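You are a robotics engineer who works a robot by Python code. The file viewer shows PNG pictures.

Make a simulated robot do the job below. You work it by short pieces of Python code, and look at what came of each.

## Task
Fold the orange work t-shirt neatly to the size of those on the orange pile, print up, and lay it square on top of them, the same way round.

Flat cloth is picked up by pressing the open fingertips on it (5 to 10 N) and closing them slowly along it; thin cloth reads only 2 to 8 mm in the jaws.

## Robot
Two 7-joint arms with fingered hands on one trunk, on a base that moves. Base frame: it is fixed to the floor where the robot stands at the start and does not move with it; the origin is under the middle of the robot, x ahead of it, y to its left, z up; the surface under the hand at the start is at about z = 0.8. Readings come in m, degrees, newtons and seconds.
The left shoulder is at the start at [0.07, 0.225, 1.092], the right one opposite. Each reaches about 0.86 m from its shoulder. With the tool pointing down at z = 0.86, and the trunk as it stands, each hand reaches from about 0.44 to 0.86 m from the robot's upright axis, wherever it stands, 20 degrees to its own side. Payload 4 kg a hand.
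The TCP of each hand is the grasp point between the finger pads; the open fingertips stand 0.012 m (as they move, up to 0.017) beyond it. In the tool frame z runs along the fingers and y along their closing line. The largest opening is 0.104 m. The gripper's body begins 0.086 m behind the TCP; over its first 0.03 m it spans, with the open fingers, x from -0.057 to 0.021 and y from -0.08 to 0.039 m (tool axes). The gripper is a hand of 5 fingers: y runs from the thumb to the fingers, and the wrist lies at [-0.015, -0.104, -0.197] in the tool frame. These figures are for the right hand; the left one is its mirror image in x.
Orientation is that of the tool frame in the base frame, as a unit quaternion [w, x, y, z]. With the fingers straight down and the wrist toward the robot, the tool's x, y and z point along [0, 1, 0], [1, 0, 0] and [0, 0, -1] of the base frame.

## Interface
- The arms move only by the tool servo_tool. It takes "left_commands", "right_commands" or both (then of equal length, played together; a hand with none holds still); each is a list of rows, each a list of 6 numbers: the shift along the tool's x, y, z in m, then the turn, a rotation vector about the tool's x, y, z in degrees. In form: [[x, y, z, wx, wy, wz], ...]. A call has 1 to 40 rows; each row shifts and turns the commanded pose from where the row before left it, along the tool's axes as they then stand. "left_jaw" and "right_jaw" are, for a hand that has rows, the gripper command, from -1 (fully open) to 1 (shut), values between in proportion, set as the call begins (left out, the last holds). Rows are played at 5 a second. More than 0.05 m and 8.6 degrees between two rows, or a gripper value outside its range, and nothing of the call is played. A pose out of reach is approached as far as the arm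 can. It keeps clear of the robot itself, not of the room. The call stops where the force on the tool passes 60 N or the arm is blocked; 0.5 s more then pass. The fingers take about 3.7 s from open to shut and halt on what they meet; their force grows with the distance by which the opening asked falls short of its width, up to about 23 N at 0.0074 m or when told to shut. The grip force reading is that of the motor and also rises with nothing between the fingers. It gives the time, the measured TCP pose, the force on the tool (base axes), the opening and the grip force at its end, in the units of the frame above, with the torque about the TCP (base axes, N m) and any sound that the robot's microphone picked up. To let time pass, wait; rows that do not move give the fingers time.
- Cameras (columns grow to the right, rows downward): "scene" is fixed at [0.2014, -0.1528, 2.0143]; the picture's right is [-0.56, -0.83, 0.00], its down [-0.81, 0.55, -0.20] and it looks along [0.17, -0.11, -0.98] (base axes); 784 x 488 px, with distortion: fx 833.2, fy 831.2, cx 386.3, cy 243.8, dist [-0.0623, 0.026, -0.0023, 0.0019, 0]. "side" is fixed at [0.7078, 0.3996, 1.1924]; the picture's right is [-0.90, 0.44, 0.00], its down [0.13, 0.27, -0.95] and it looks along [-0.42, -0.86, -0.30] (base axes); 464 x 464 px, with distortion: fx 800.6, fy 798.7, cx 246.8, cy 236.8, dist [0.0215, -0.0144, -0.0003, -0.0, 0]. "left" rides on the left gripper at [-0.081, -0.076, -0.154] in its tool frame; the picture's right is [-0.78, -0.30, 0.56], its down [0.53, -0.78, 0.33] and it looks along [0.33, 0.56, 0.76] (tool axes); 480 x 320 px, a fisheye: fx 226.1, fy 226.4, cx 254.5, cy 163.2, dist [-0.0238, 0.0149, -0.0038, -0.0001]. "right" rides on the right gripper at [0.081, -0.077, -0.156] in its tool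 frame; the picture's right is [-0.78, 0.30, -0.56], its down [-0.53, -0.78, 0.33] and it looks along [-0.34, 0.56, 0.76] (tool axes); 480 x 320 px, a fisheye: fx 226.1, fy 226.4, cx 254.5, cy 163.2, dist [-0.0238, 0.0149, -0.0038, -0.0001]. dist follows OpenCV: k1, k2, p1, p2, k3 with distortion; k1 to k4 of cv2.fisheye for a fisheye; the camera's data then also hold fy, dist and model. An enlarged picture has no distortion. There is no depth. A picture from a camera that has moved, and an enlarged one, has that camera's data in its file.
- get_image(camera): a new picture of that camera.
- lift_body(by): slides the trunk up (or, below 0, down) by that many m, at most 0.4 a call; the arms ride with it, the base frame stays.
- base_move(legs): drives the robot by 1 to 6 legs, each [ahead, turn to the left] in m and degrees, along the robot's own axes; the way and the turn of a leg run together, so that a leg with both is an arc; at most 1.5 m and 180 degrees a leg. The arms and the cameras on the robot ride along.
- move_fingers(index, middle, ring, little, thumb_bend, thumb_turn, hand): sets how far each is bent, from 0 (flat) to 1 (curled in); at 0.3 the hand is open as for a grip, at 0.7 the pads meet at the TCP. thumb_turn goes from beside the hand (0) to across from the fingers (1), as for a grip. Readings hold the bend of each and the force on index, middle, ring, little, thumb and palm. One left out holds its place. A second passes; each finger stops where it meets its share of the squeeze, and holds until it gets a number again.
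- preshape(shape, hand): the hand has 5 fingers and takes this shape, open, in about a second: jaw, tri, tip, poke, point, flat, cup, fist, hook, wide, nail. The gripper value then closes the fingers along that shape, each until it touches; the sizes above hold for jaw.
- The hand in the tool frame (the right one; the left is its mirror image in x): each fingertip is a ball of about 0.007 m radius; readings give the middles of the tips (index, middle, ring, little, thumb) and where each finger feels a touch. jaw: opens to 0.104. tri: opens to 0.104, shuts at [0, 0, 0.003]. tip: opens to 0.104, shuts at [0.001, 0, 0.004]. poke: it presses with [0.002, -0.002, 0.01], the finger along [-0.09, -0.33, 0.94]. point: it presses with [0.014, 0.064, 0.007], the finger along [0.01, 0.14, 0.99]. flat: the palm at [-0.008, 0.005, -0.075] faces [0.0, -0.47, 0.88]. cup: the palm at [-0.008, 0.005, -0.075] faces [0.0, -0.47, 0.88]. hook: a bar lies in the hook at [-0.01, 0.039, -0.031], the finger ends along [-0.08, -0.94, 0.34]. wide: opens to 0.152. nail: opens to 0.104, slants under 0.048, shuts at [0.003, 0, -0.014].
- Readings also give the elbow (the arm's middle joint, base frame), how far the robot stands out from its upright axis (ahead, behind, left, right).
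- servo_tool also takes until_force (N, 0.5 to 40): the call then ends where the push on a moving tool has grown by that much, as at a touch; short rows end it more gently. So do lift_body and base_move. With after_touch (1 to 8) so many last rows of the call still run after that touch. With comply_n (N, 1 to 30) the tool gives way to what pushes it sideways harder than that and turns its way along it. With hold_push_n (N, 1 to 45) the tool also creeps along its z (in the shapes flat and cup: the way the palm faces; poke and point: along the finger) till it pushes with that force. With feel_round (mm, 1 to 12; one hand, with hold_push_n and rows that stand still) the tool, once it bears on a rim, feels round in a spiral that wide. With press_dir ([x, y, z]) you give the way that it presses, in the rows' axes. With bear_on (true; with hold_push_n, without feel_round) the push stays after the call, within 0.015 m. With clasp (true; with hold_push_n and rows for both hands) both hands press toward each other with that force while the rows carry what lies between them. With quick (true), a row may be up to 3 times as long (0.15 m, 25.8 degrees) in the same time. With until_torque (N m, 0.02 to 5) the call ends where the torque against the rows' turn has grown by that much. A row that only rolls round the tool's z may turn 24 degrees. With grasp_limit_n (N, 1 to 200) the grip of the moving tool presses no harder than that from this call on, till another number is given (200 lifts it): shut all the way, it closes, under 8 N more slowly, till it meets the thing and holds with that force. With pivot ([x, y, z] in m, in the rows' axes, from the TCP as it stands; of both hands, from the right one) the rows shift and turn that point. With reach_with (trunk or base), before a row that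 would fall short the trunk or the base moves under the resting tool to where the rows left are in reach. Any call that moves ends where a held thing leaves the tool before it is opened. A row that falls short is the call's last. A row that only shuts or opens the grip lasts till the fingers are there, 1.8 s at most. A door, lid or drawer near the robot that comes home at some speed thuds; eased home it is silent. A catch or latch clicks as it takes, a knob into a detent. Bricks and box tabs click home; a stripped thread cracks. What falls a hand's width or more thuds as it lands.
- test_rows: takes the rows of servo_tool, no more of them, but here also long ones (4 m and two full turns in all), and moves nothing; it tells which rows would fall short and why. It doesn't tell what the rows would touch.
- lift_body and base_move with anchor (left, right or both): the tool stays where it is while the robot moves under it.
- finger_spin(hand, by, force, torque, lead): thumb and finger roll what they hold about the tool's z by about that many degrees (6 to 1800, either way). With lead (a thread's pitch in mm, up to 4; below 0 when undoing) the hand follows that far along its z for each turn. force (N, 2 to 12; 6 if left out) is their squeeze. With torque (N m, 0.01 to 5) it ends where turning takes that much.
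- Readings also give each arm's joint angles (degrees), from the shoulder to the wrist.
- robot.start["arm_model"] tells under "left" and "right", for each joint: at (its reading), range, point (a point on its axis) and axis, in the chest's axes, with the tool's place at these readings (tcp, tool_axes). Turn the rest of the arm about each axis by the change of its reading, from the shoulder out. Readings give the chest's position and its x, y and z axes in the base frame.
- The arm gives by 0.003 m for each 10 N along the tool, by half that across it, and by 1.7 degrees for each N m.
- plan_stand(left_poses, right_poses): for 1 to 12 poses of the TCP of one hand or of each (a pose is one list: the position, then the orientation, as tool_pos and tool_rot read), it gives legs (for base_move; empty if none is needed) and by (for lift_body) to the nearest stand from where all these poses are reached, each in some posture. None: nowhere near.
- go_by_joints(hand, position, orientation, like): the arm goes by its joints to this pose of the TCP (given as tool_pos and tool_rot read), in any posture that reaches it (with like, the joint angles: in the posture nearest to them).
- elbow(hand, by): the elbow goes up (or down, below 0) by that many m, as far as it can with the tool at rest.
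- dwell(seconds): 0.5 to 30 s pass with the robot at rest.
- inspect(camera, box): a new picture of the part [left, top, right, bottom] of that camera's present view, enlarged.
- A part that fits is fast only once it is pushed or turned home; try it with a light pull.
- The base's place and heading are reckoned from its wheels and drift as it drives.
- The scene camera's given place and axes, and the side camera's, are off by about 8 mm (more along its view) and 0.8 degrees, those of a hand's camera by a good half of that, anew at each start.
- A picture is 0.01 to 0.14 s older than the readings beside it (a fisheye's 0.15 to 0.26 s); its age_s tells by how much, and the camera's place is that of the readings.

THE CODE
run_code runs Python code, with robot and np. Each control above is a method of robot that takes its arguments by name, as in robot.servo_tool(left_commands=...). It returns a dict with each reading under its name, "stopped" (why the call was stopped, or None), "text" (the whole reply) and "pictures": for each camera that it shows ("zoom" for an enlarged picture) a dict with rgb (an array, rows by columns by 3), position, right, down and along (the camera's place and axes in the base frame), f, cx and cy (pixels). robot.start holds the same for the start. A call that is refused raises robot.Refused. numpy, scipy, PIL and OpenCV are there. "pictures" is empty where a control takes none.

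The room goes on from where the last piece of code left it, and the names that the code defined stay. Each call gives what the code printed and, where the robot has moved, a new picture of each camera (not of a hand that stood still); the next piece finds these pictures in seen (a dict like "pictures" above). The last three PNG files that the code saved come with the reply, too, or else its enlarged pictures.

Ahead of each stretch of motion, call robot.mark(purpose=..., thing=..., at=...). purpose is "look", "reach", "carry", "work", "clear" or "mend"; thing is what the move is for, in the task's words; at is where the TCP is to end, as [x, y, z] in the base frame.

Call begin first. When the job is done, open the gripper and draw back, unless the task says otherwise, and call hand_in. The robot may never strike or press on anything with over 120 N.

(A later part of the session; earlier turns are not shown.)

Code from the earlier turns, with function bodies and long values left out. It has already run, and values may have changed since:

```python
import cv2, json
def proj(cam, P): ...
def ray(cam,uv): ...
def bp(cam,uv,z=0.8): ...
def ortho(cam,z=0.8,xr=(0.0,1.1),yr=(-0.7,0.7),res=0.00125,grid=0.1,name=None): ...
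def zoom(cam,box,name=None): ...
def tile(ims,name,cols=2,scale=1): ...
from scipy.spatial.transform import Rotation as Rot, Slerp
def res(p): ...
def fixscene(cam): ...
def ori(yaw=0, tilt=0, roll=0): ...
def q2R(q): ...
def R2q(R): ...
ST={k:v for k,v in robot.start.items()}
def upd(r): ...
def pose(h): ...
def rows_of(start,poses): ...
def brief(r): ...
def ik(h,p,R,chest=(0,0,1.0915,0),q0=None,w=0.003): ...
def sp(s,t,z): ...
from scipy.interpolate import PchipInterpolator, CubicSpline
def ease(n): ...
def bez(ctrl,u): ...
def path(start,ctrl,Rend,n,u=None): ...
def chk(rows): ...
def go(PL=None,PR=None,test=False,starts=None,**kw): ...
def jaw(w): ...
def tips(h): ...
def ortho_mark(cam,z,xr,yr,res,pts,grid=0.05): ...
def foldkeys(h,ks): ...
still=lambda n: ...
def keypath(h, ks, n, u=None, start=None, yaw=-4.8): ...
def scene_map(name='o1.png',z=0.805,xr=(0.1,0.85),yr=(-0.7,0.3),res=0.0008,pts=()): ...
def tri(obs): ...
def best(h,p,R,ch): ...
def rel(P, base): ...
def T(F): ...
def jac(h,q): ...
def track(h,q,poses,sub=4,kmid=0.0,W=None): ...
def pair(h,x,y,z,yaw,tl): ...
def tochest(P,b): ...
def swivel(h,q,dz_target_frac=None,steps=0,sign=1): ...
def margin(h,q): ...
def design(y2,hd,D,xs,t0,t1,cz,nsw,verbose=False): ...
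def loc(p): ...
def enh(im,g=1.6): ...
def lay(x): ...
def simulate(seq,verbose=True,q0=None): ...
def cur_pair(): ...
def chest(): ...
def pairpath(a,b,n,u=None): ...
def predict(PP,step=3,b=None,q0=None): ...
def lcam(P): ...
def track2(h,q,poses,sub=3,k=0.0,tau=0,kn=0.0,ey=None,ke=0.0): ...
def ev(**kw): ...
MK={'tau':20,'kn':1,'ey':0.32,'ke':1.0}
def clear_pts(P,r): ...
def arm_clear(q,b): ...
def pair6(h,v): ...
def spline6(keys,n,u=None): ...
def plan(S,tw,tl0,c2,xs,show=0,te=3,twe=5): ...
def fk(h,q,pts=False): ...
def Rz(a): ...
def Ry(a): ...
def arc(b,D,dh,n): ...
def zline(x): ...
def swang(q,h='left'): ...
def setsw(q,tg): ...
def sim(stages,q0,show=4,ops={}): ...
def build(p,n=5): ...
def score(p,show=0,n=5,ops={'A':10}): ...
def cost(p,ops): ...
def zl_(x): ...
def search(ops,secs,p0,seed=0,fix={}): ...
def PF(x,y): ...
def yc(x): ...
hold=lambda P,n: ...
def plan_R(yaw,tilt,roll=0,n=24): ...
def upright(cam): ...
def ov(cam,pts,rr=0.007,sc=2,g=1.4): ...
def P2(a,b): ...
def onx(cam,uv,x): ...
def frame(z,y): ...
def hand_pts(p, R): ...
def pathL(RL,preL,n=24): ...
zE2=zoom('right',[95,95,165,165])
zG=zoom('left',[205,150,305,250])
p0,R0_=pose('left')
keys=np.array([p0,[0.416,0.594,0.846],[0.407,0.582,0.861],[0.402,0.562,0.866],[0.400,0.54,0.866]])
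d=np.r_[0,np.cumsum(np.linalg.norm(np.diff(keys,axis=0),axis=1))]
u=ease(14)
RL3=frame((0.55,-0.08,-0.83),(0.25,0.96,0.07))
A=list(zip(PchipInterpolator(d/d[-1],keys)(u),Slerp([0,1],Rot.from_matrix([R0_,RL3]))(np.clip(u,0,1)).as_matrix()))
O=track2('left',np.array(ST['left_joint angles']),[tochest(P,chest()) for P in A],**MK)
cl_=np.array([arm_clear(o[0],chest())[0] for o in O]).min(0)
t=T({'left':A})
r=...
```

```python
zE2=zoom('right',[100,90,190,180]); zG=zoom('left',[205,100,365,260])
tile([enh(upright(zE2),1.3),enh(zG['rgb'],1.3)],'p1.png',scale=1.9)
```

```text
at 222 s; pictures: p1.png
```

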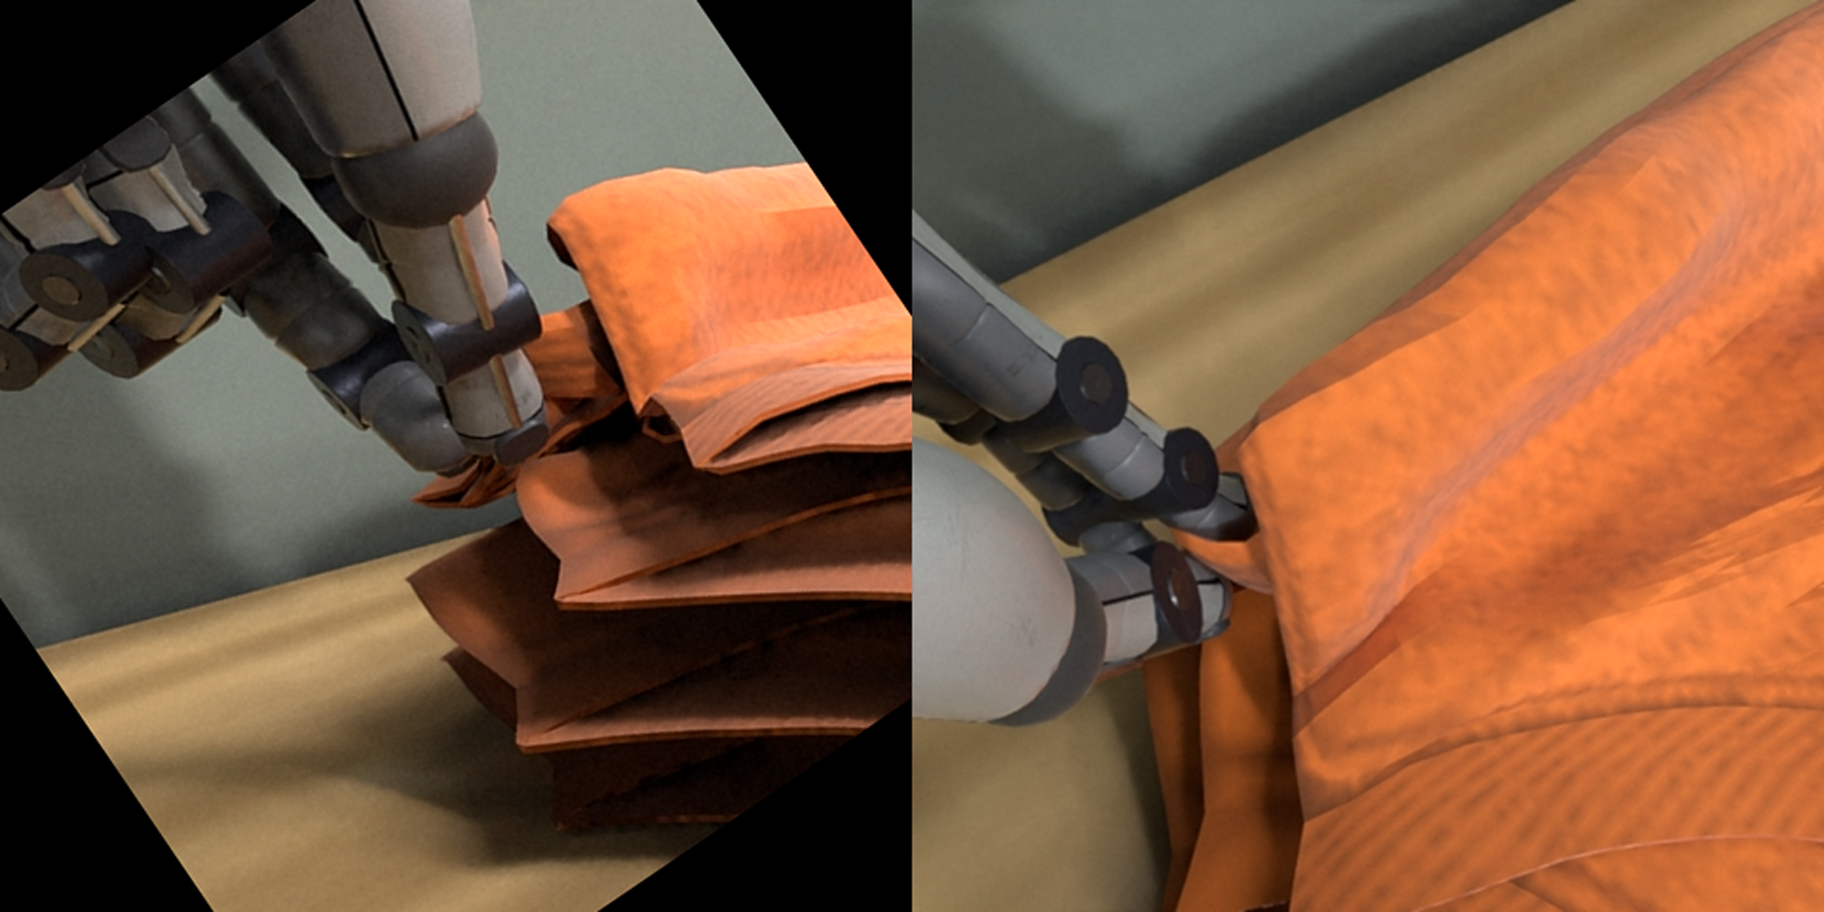

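```python
zH=zoom('left',[230,60,480,310])
a=enh(ortho(zH,z=0.86,xr=(0.35,0.78),yr=(0.35,0.66),res=0.0005,grid=0.025),1.2)
zE3=zoom('right',[120,105,175,160])
im=enh(zE3['rgb'],1.4).copy()
for y in np.arange(0.50,0.601,0.02):
    for z in (0.84,0.86,0.88):
        uv=proj(zE3,np.array([[0.42,y,z]]))[0]; cv2.circle(im,(int(uv[0]),int(uv[1])),2,(0,255,0),-1); cv2.putText(im,'%.2f/%.2f'%(y,z),(int(uv[0])+2,int(uv[1])-2),0,0.27,(255,255,255),1)
tile([a,cv2.resize(im,None,fx=1.8,fy=1.8,interpolation=cv2.INTER_CUBIC)],'p1.png'); print(zH['position'])
```

```text
[0.3613 0.4598 1.0333]
at 222 s; pictures: p1.png
```

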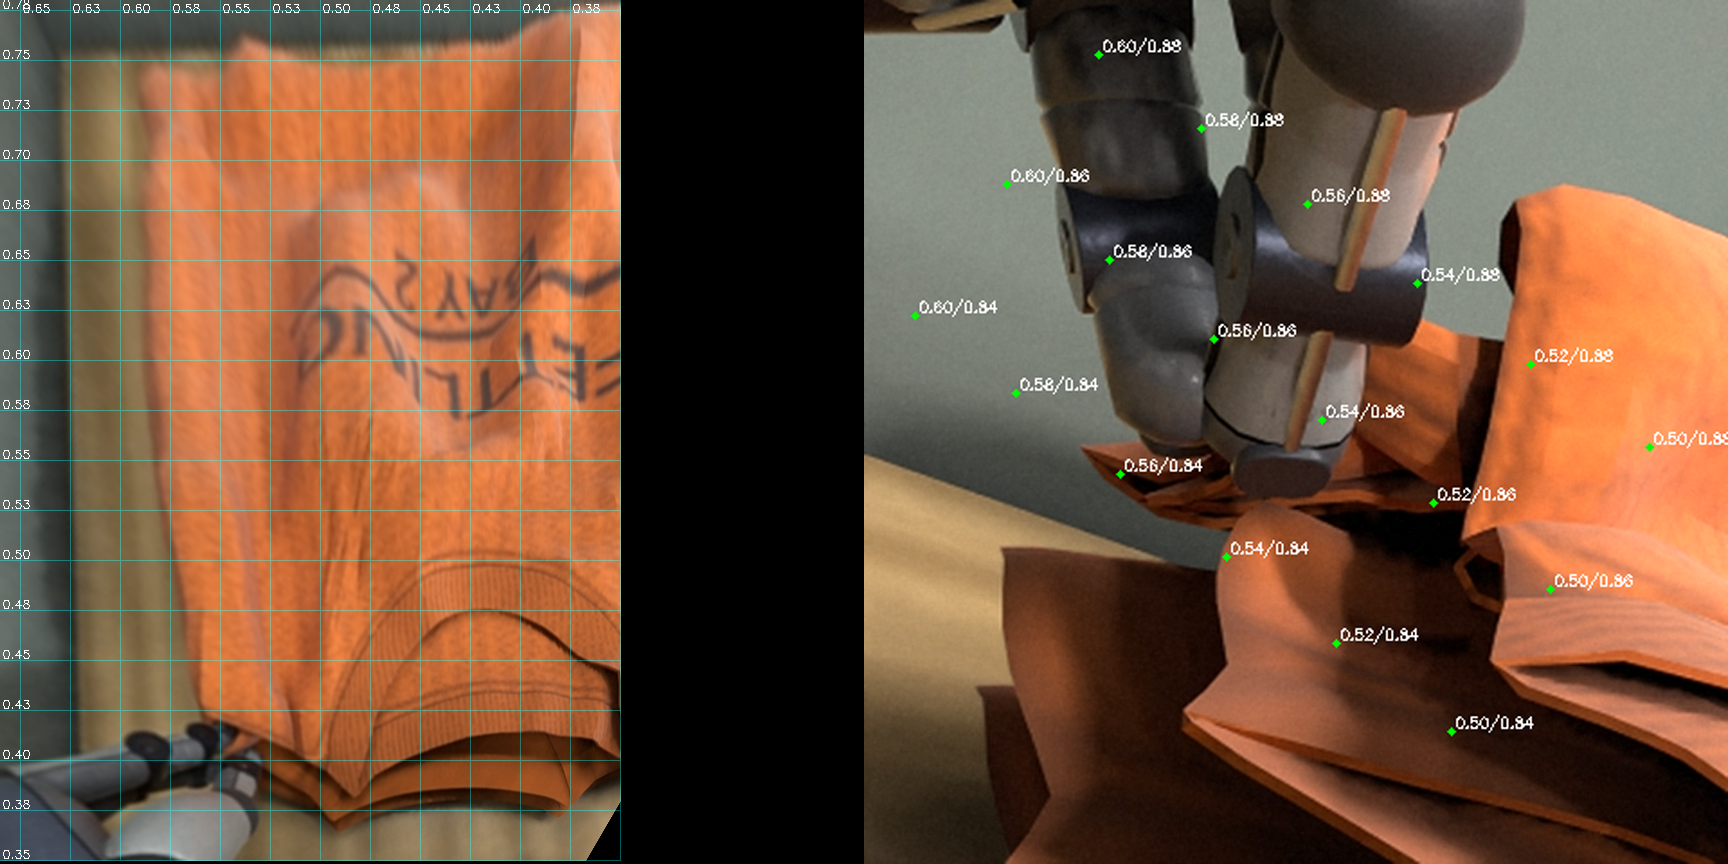

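```python
p0,R0_=pose('left')
RL4=frame((0.55,0.25,-0.8),(0.1,0.93,0.35)); P1=np.array([0.3985,0.522,0.866]); u=ease(8)
A=list(zip([p0+(P1-p0)*s for s in u],Slerp([0,1],Rot.from_matrix([R0_,RL4]))(np.clip(u,0,1)).as_matrix()))
P2_=P1+np.array([-0.003,0.002,0.004]); P3=np.array([0.352,0.515,0.885])
Bq=[(P1+(P2_-P1)*s,RL4) for s in [0.2,0.5,0.8,1,1]]+[(P2_+(P3-P2_)*s,RL4) for s in ease(8)]
O=track2('left',np.array(ST['left_joint angles']),[tochest(P,chest()) for P in A+Bq],**MK)
cl_=np.array([arm_clear(o[0],chest())[0] for o in O]).min(0); print(cl_,min(margin('left',o[0]) for o in O))
t=T({'left':A+Bq}); print(t[:230])
if 'every row' in t and cl_.min()>0.024:
    robot.mark(purpose='mend',thing="orange work t-shirt's other hem corner",at=[float(x) for x in P1])
    r=go(A,None)
    zE2=zoom('right',[100,90,190,180]); zG=zoom('left',[205,100,365,260])
    robot.mark(purpose='clear',thing="orange work t-shirt's other hem corner",at=[float(x) for x in P3])
    r=go(Bq,None,left_jaw=jaw(0.017))
    zE4=zoom('right',[100,90,190,180]); zG4=zoom('left',[205,100,365,260])
    tile([enh(upright(zE2),1.3),enh(zG['rgb'],1.3),enh(upright(zE4),1.3),enh(zG4['rgb'],1.3)],'p1.png',scale=1.5)
```

```text
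[0.093 0.087 0.091] (np.float64(32.93578970868074), 2)
every row is in reach
left fingertips at the last pose, as now bent (base frame): [[0.363, 0.515, 0.889], [0.347, 0.517, 0.878], [0.295, 0.502, 0.924], [0.282, 0.502, 0.922], [0.352, 0.509, 0.879]]
t 224.3 stopped None
left [0.3983, 0.5222, 0.8662] yaw,tilt,roll [ 84.2  20.6 -31.3] F [1.3, 1.8, 0.6] w 0.0 gf 10.0 [0.0, 0.0, 0.0, 0.0, 0.0, 0.0] q [13.6, 12.4, -4.5, 93.9, -33.1, -59.6, 83.0] elb [-0.027, 0.307, 0.911]
right [0.3506, 0.3338, 0.8778] yaw,tilt,roll [34.9 55.1 -0. ] F [2.6, -0.3, 2.8] w 0.018 gf 0.0 [0.0, 0.0, 0.1, 0.0, 0.1, 0.0] q [41.4, -4.8, -93.3, 74.7, -53.7, -69.7, 101.5] elb [0.237, -0.103, 0.974]
base [-0.093, -0.0211, 18.5] chest [-0.0902, -0.0236, 1.22]
t 227.4 stopped None
left [0.3516, 0.5148, 0.8854] yaw,tilt,roll [ 84.1  21.4 -31.1] F [0.9, 0.6, 0.6] w 0.0187 gf 0.1 [0.0, 0.1, 0.0, 0.0, 0.0, 0.0] q [6.4, 14.6, -2.8, 105.8, -30.7, -63.6, 80.2] elb [-0.068, 0.307, 0.905]
right [0.3506, 0.3337, 0.8779] yaw,tilt,roll [34.9 55.1 -0. ] F [2.5, -0.2, 2.8] w 0.018 gf 0.0 [0.0, 0.0, 0.1, 0.0, 0.0, 0.0] q [41.4, -4.8, -93.3, 74.7, -53.7, -69.7, 101.4] elb [0.237, -0.103, 0.974]
base [-0.093, -0.0211, 18.5] chest [-0.0903, -0.0237, 1.2198]
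at 227 s; pictures: scene, left, side, p1.png
```

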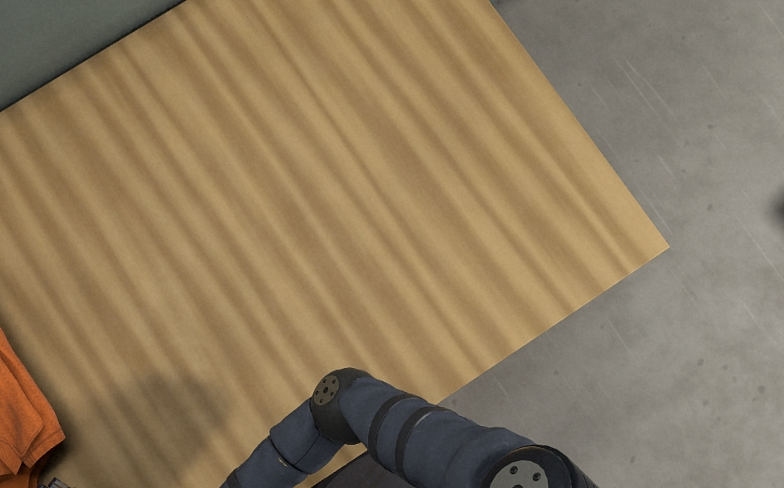

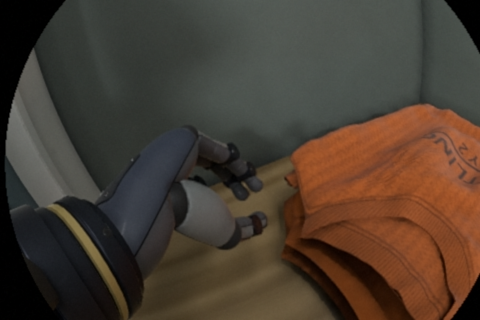

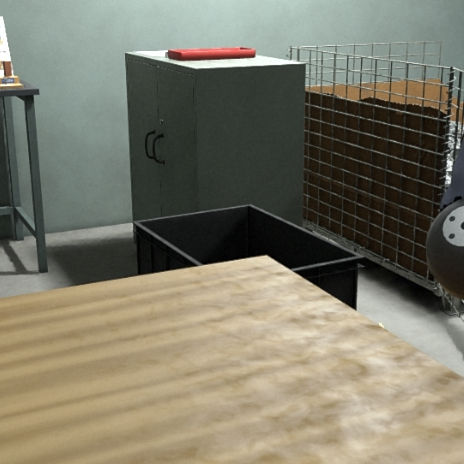

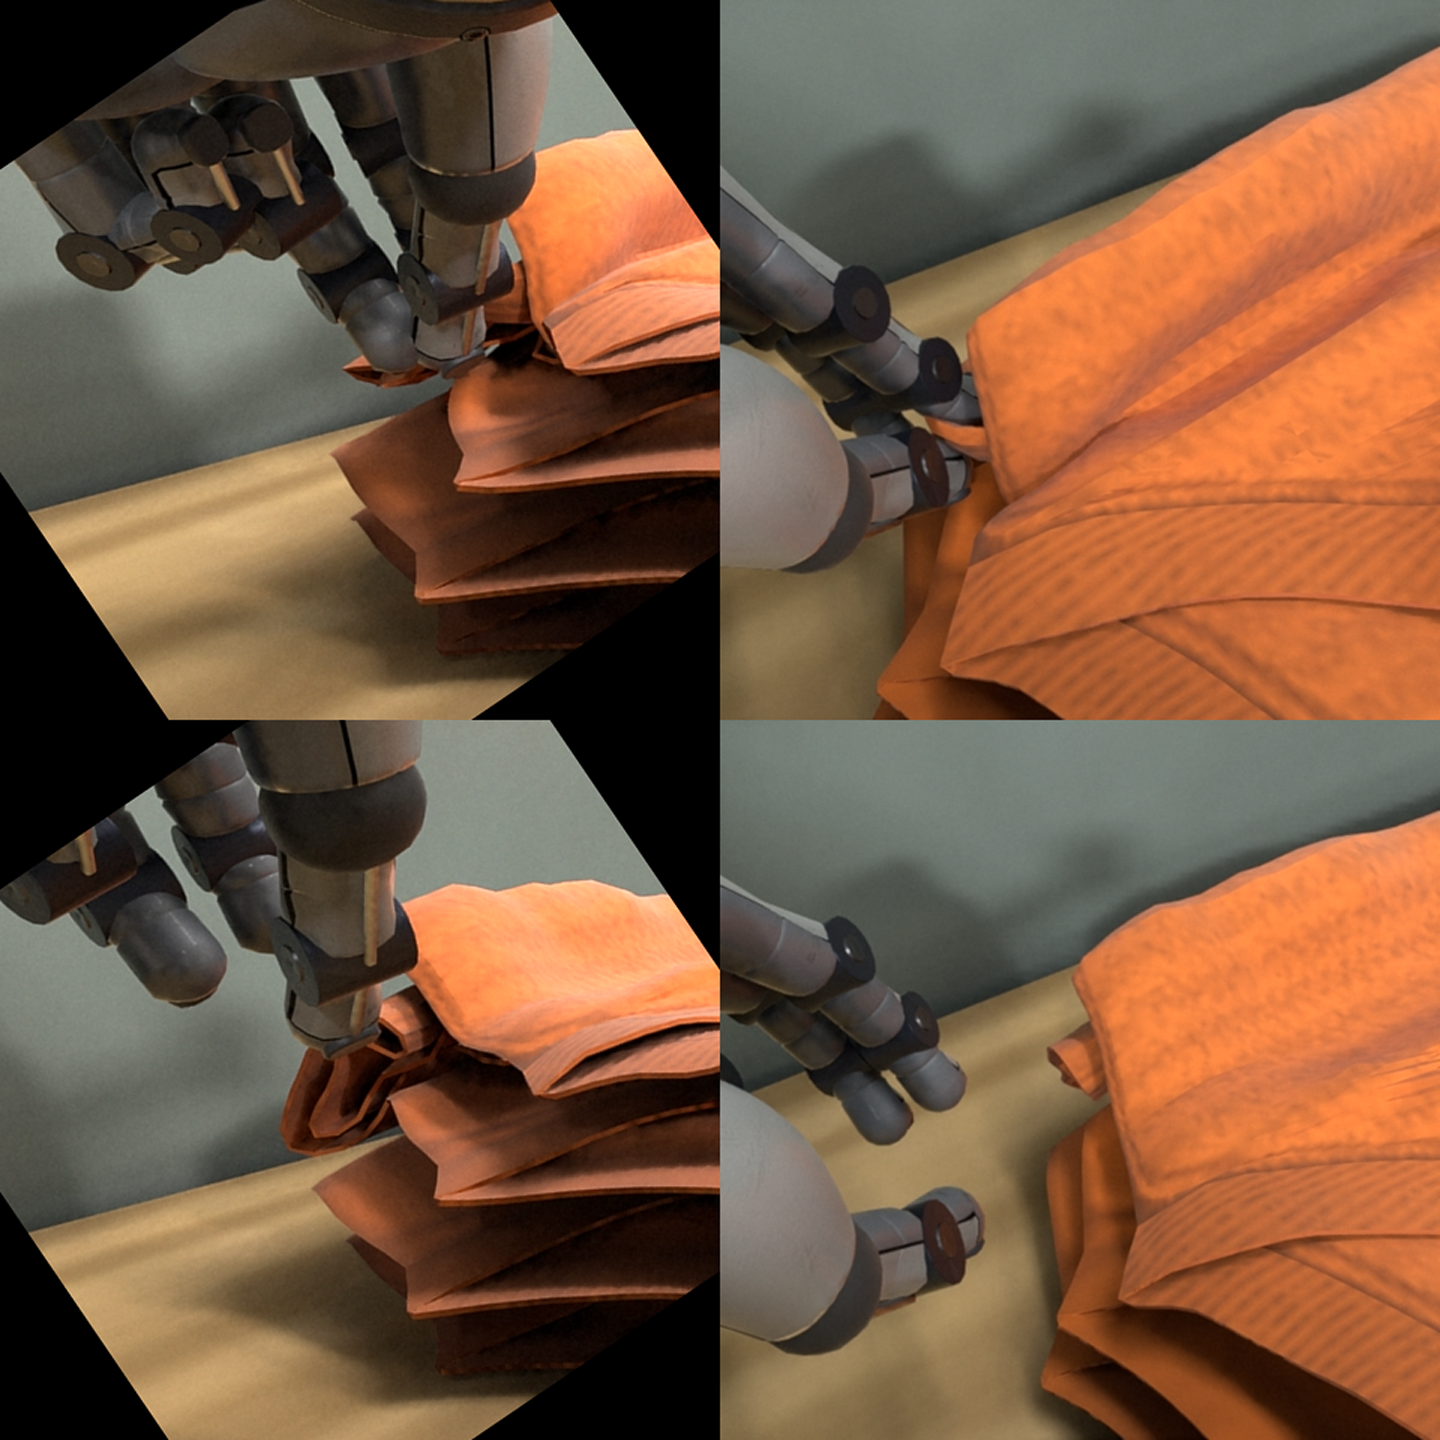

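```python
zE3=zoom('right',[115,100,170,155]); zG5=zoom('left',[270,140,350,220])
im=enh(zE3['rgb'],1.4).copy()
for y in np.arange(0.50,0.601,0.02):
    for z in (0.82,0.84,0.86,0.88):
        uv=proj(zE3,np.array([[0.425,y,z]]))[0]; cv2.circle(im,(int(uv[0]),int(uv[1])),1,(0,255,0),-1); cv2.putText(im,'%.2f/%.2f'%(y,z),(int(uv[0])+2,int(uv[1])-2),0,0.25,(255,255,255),1)
tile([im,enh(zG5['rgb'],1.3)],'p1.png',scale=2)
print(zG5['position'])
```

```text
[0.3277 0.3819 1.0194]
at 227 s; pictures: p1.png
```

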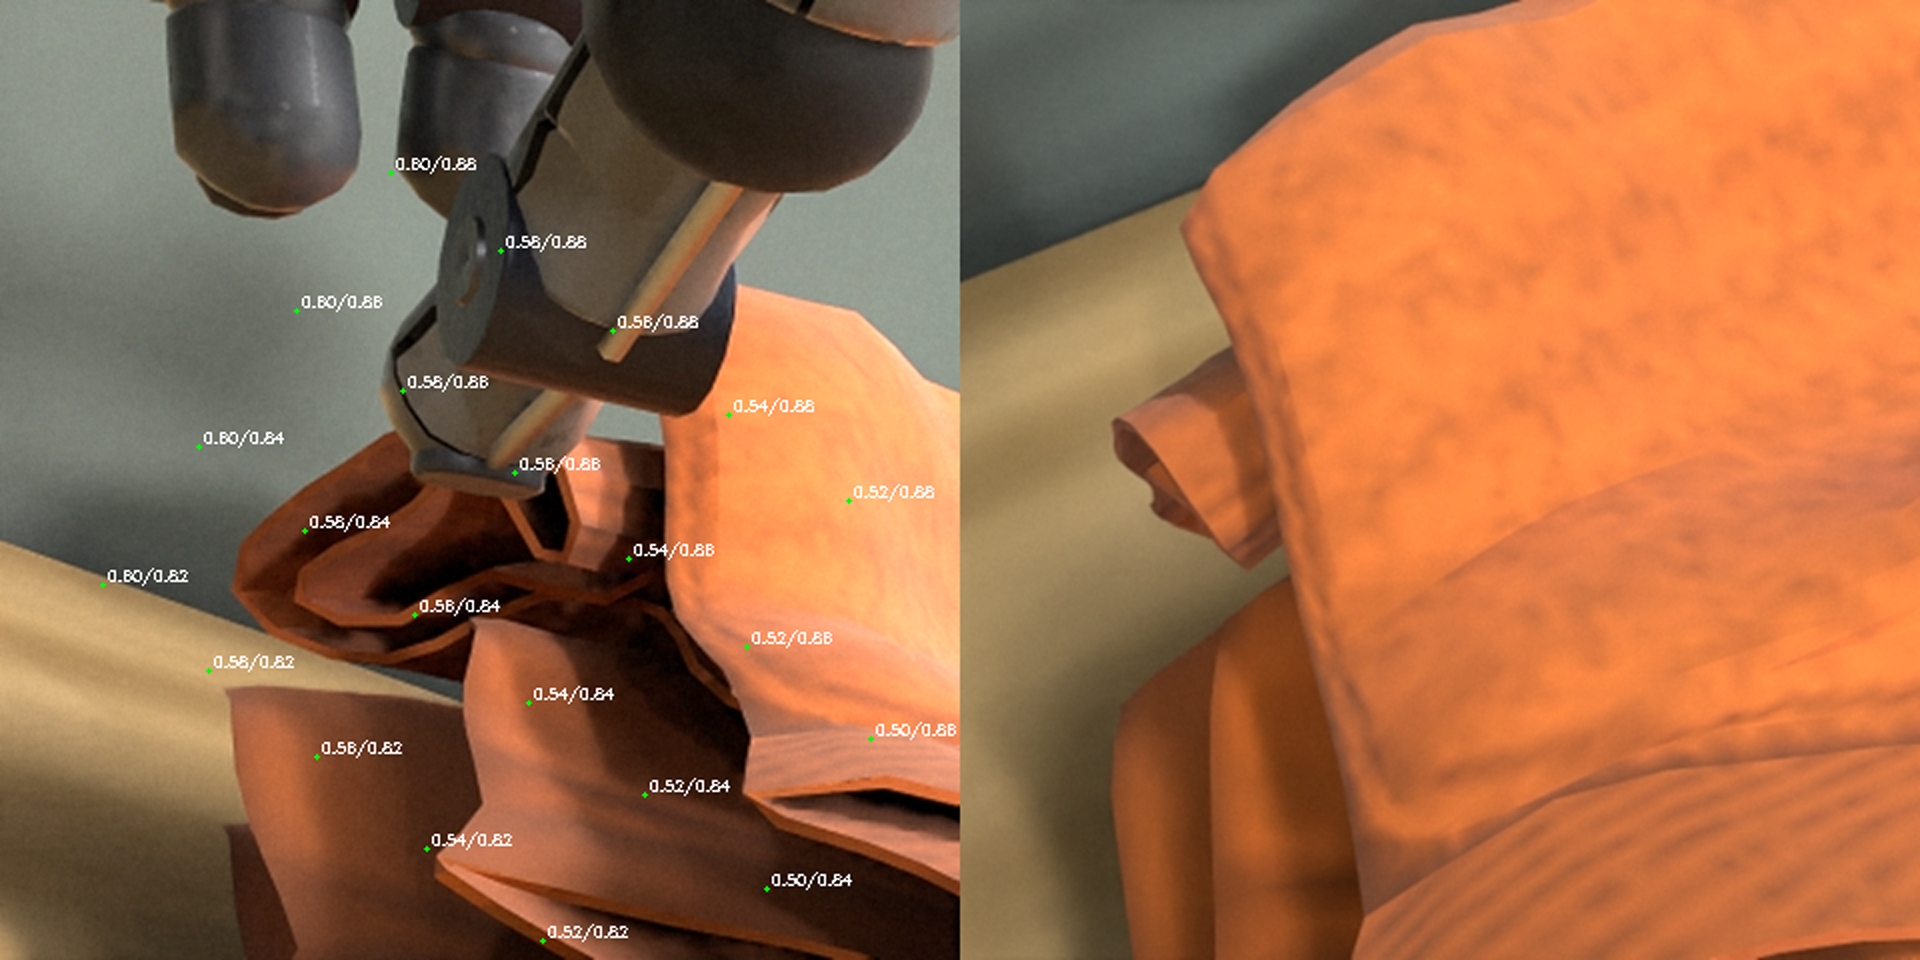

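```python
zN=zoom('left',[280,80,440,200]); zs=zoom('scene',[0,320,168,488])
a=enh(ortho(zH,z=0.855,xr=(0.38,0.78),yr=(0.5,0.66),res=0.0005,grid=0.02),1.2)
b_=enh(ortho(zN,z=0.865,xr=(0.38,0.78),yr=(0.5,0.66),res=0.0005,grid=0.02),1.2)
c2=ortho(fixscene(zs),z=0.85,xr=(0.33,0.73),yr=(0.2,0.36),res=0.0005,grid=0.02)
tile([a,b_,c2],'p1.png',cols=3,scale=1.3)
tile([enh(zH['rgb'],1.2),enh(zN['rgb'],1.2)],'p2.png',scale=1.9)
```

```text
at 227 s; pictures: p1.png, p2.png
```

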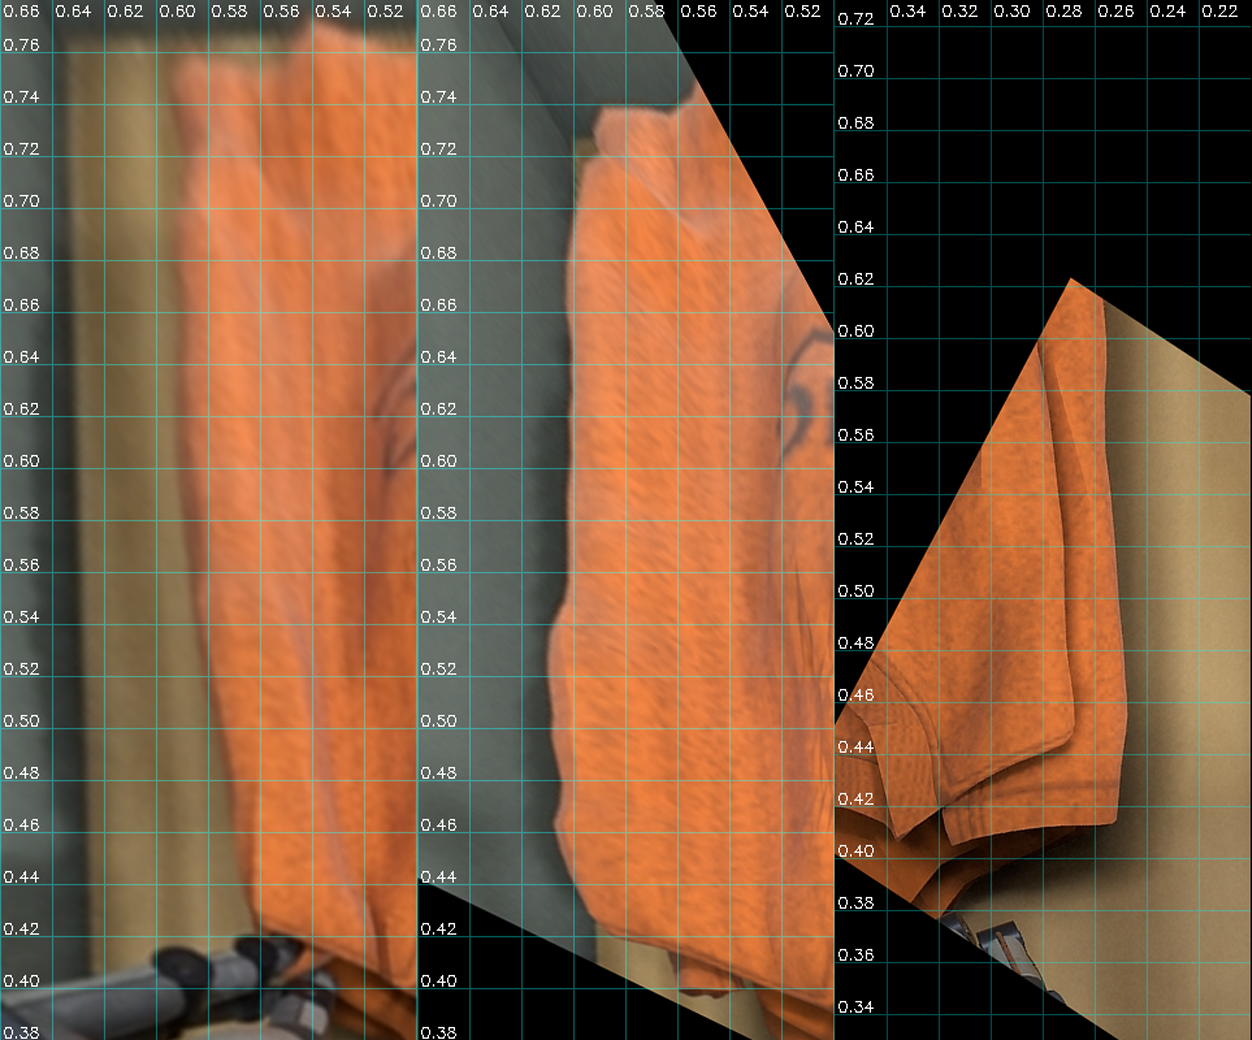

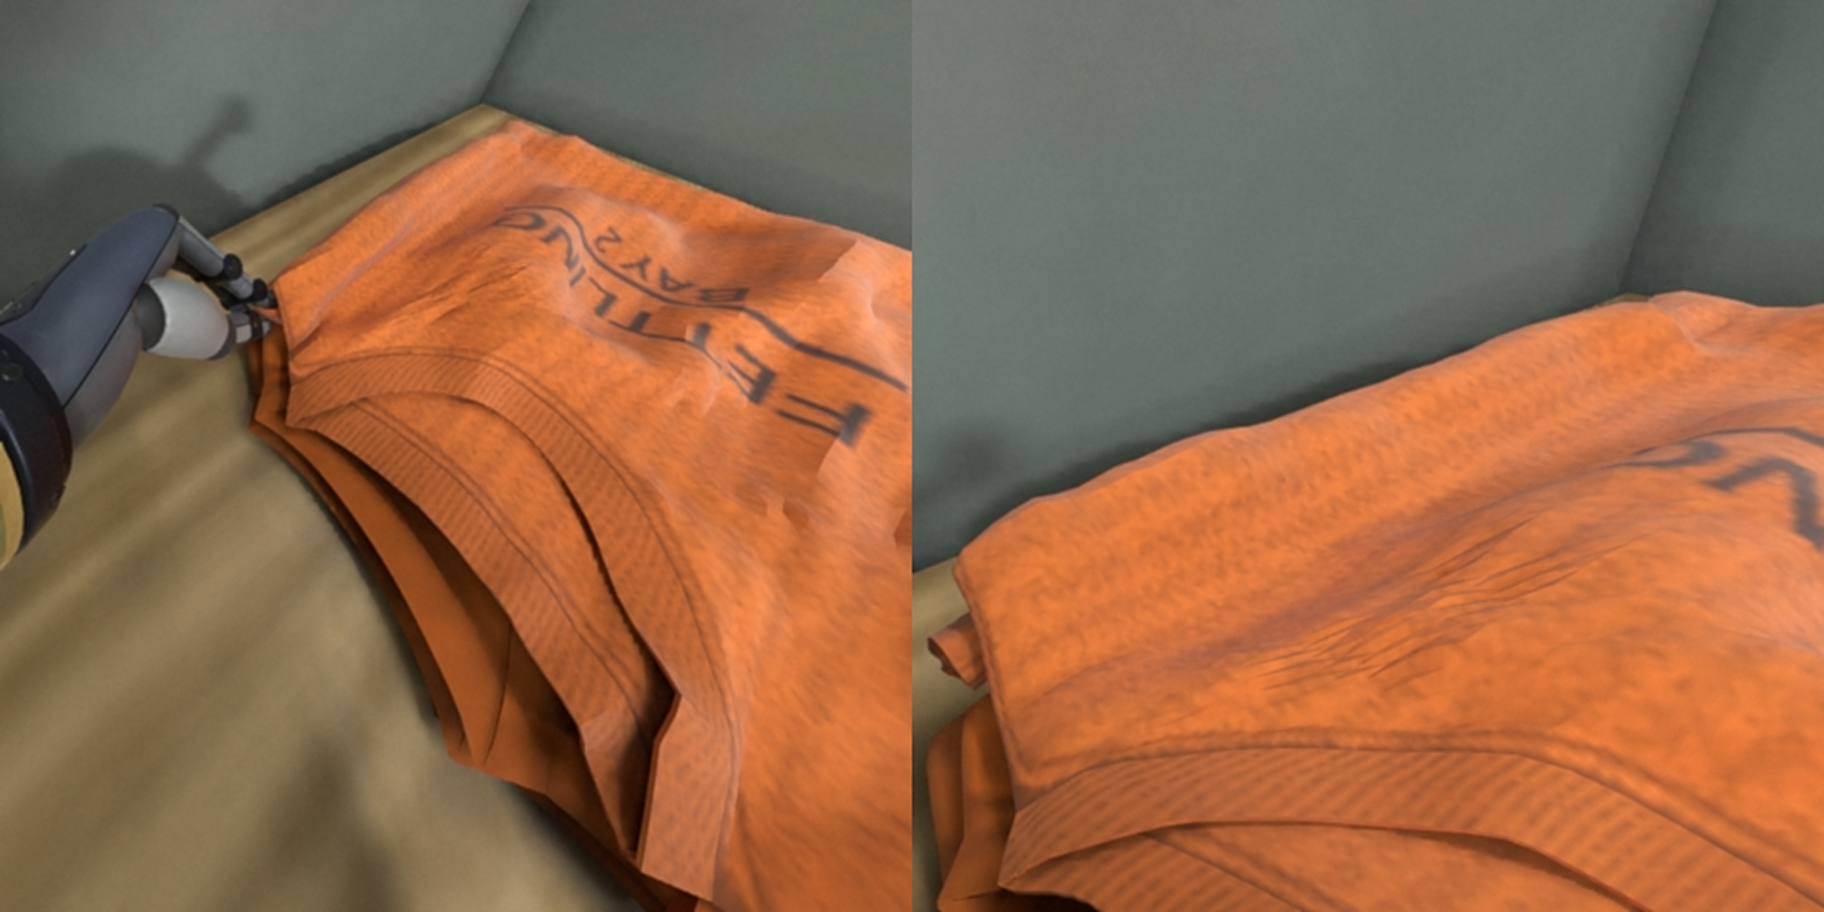

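```python
zW=zoom('right',[110,70,310,270])
def elev(cam,x,yr=(0.22,0.64),zr=(0.79,0.93),res=0.0003):
    ys=np.arange(yr[1],yr[0],-res); zz=np.arange(zr[1],zr[0],-res); Z,Y=np.meshgrid(zz,ys,indexing='ij')
    uv=proj(cam,np.stack([np.full_like(Y,x),Y,Z],-1)).astype(np.float32)
    im=cv2.remap(np.ascontiguousarray(enh(cam['rgb'],1.2)),uv[...,0],uv[...,1],cv2.INTER_CUBIC); o=im.copy()
    for z in np.arange(0.8,zr[1],0.02): r_=int((zr[1]-z)/res); cv2.line(o,(0,r_),(im.shape[1],r_),(0,255,255),1); cv2.putText(im,'%.2f'%z,(2,r_-2),0,0.4,(255,255,255),1)
    for y in np.arange(np.ceil(yr[0]/0.02)*0.02,yr[1],0.02): c=int((yr[1]-y)/res); cv2.line(o,(c,0),(c,im.shape[0]),(0,255,255),1); cv2.putText(im,'%.2f'%y,(c+2,12),0,0.4,(255,255,255),1)
    return cv2.addWeighted(im,0.75,o,0.25,0)
tile([elev(zW,0.42),elev(zW,0.62,yr=(0.3,0.72))],'p1.png',cols=1)
```

```text
at 227 s; pictures: p1.png
```

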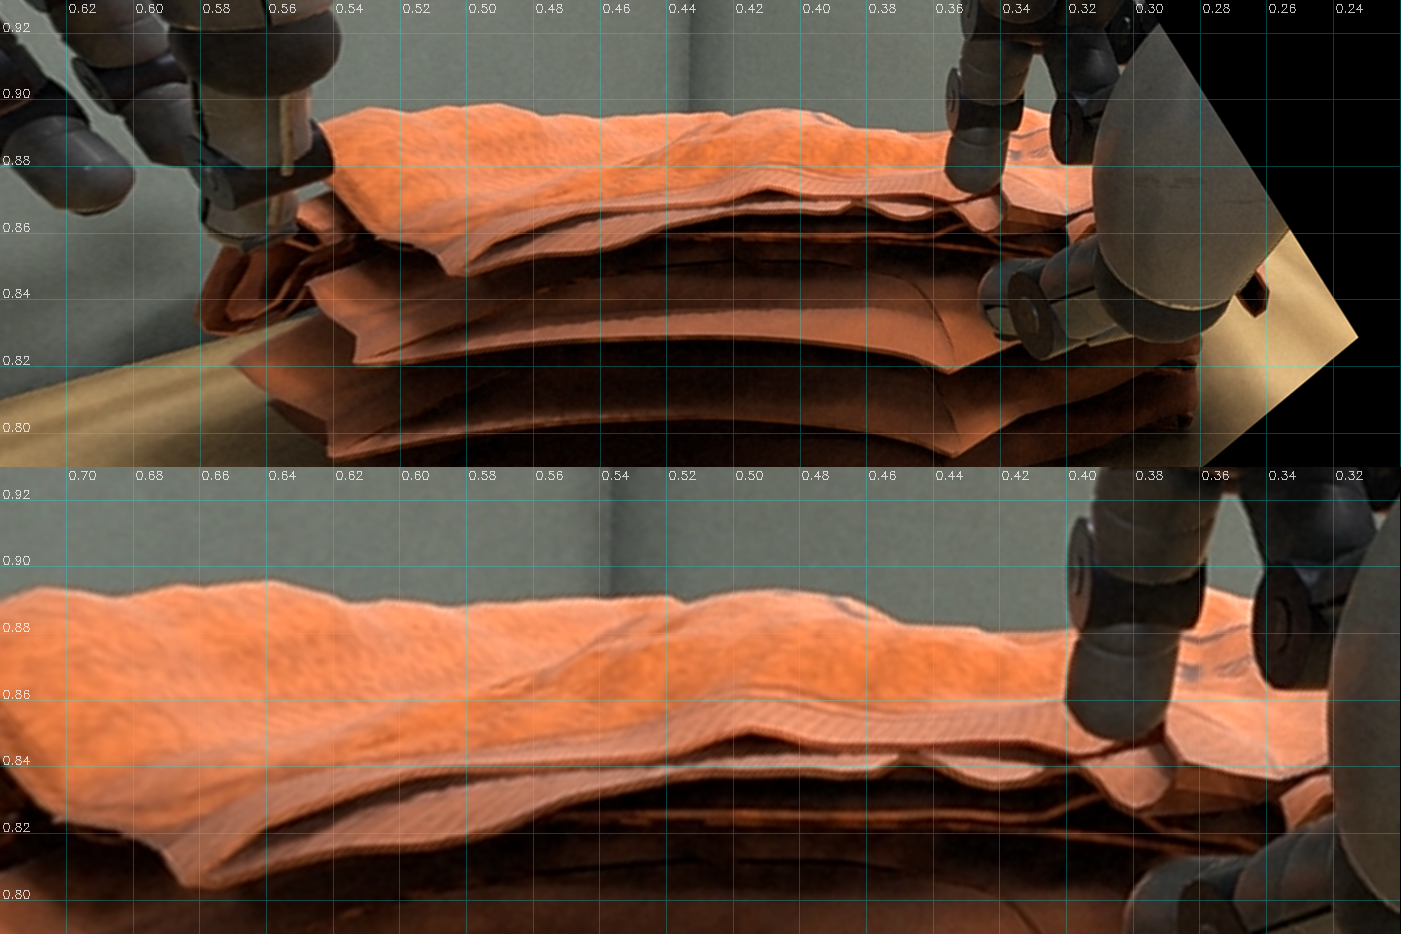

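```python
print(tri([(zG5,(145,284)),(zE3,(281,281))]), tri([(zG5,(145,284)),(zE3,(289,260))]))
for z in (0.855,0.86,0.865): print(z,bp(zG5,[[77.5,210],[107.5,226],[145,284],[137,175],[158,262]],z).round(4).tolist())
print('top half corner',[bp(zG5,[[112,115]],z).round(4).tolist() for z in (0.875,0.88,0.885)])
b1=chest()
# right hand: draw back to the right
pR,RR=pose('right'); RRend=ori(30,35); pRend=np.array([0.37,0.14,0.96])
AR=path((pR,RR),[[0.325,0.29,0.90],pRend],RRend,14)
print(T({'right':AR}).split('\n')[0][:200])
```

```text
(array([0.4039, 0.5332, 0.8604]), [0.0045, 0.0045]) (array([0.4012, 0.5303, 0.8649]), [0.0031, 0.0031])
0.855 [[0.4039, 0.571, 0.855], [0.4067, 0.5629, 0.855], [0.4047, 0.5434, 0.855], [0.4202, 0.5747, 0.855], [0.4099, 0.5477, 0.855]]
0.86 [[0.4016, 0.5653, 0.86], [0.4043, 0.5574, 0.86], [0.4023, 0.5385, 0.86], [0.4174, 0.5688, 0.86], [0.4074, 0.5426, 0.86]]
0.865 [[0.3993, 0.5595, 0.865], [0.4019, 0.5519, 0.865], [0.4, 0.5336, 0.865], [0.4145, 0.5629, 0.865], [0.4049, 0.5376, 0.865]]
top half corner [[[0.4145, 0.5717, 0.875]], [[0.4115, 0.5651, 0.88]], [[0.4085, 0.5586, 0.885]]]
every row is in reach
at 227 s; pictures: scene, side
```

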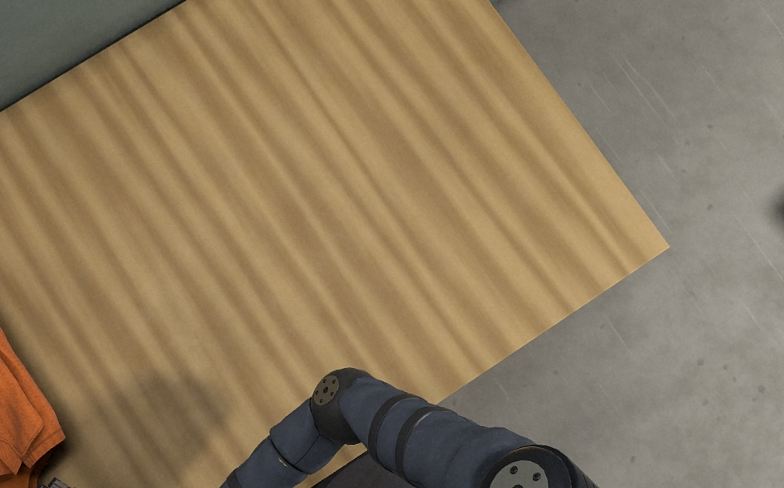

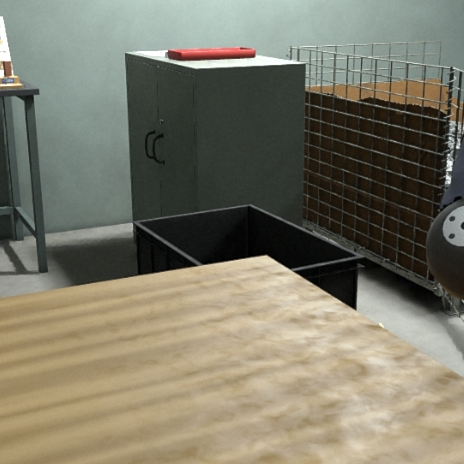

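```python
p0,R0_=pose('left'); RL5=frame((0.6,0.0,-0.8),(0.15,0.98,0.11))
G=np.array([0.405,0.549,0.8645])
keys=np.array([p0,[0.372,0.542,0.872],[0.39,0.549,0.8655],G])
d=np.r_[0,np.cumsum(np.linalg.norm(np.diff(keys,axis=0),axis=1))]; u=ease(11)
A=list(zip(PchipInterpolator(d/d[-1],keys)(u),Slerp([0,1],Rot.from_matrix([R0_,RL5]))(np.clip(u*1.3,0,1)).as_matrix()))
RL6=ori(42,48); keys2=np.array([G,[0.394,0.541,0.867],[0.386,0.52,0.867],[0.383,0.498,0.866]])
d2=np.r_[0,np.cumsum(np.linalg.norm(np.diff(keys2,axis=0),axis=1))]; u2=ease(18)
PL=list(zip(PchipInterpolator(d2/d2[-1],keys2)(u2),Slerp([0,1],Rot.from_matrix([RL5,RL6]))(u2).as_matrix()))
O=track2('left',np.array(ST['left_joint angles']),[tochest(P,chest()) for P in A+PL],**MK)
cl_=np.array([arm_clear(o[0],chest())[0] for o in O]).min(0); print(cl_,min(margin('left',o[0]) for o in O),arm_clear(O[-1][0],chest())[1:],O[-1][0].round())
hR=[pose('right')]*len(A)+AR+[AR[-1]]*(len(PL)-len(AR))
t=T({'left':A+PL,'right':hR}); print(t[:330])
t1=T({'left':A})
if 'every row' in t1 and cl_.min()>0.024:
    robot.mark(purpose='mend',thing="orange work t-shirt's other hem corner",at=[float(x) for x in G])
    r=go(A,None,left_jaw=jaw(0.027)); print(tips('left').round(4))
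```

```text
[0.079 0.087 0.081] (np.float64(38.14213247789298), 2) (array([-0.09727125,  0.33725673,  0.91376707]), array([0.21205054, 0.36432779, 0.92040745])) [  3.  22. -13.  97. -54. -40.  76.]
every row is in reach
left fingertips at the last pose, as now bent (base frame): [[0.399, 0.501, 0.874], [0.388, 0.514, 0.875], [0.333, 0.486, 0.897], [0.321, 0.49, 0.901], [0.377, 0.492, 0.851]]
right fingertips at the last pose, as now bent (base frame): [[0.384, 0.148, 0.967], [0.348, 0.117, 0.997], [0.35, 0.1, 1.002], [0.35
t 229.9 stopped None
left [0.4061, 0.5485, 0.8641] yaw,tilt,roll [ 81.2   6.2 -36.5] F [-1.5, -0.9, 0.4] w 0.0281 gf 0.0 [0.1, 0.1, 0.1, 0.1, 0.1, 0.1] q [17.0, 17.5, 1.7, 90.4, -7.8, -58.2, 75.3] elb [-0.021, 0.341, 0.925]
right [0.3507, 0.3336, 0.8778] yaw,tilt,roll [34.9 55.1 -0. ] F [2.3, -0.3, 3.0] w 0.018 gf 0.0 [0.0, 0.0, 0.0, 0.0, 0.1, 0.0] q [41.4, -4.8, -93.3, 74.7, -53.7, -69.7, 101.4] elb [0.237, -0.103, 0.974]
base [-0.093, -0.0211, 18.5] chest [-0.0902, -0.0238, 1.2198]
[[0.4188 0.5671 0.8677]
 [0.405  0.5703 0.8574]
 [0.3517 0.5468 0.8927]
 [0.3393 0.546  0.8914]
 [0.4044 0.5271 0.8589]]
at 230 s; pictures: scene, left, side
```

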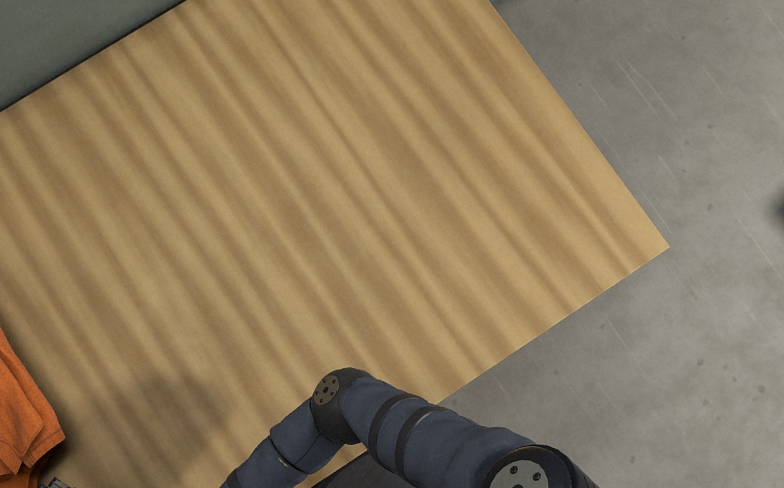

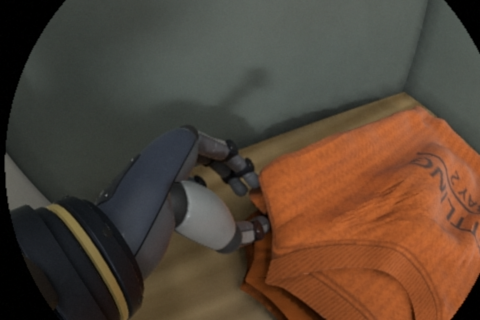

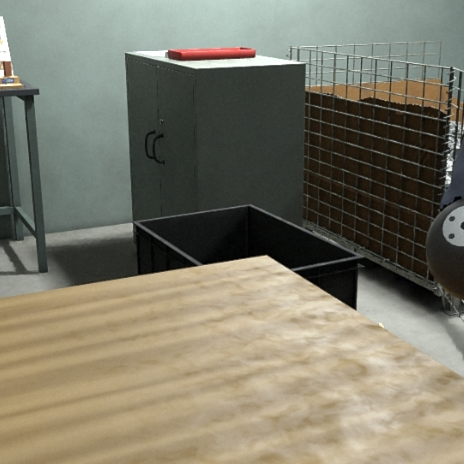

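```python
zE2=zoom('right',[105,90,175,160]); zG=zoom('left',[205,150,305,250])
tile([enh(upright(zE2),1.3),enh(zG['rgb'],1.3)],'p1.png',scale=1.9)
```

```text
at 230 s; pictures: p1.png
```

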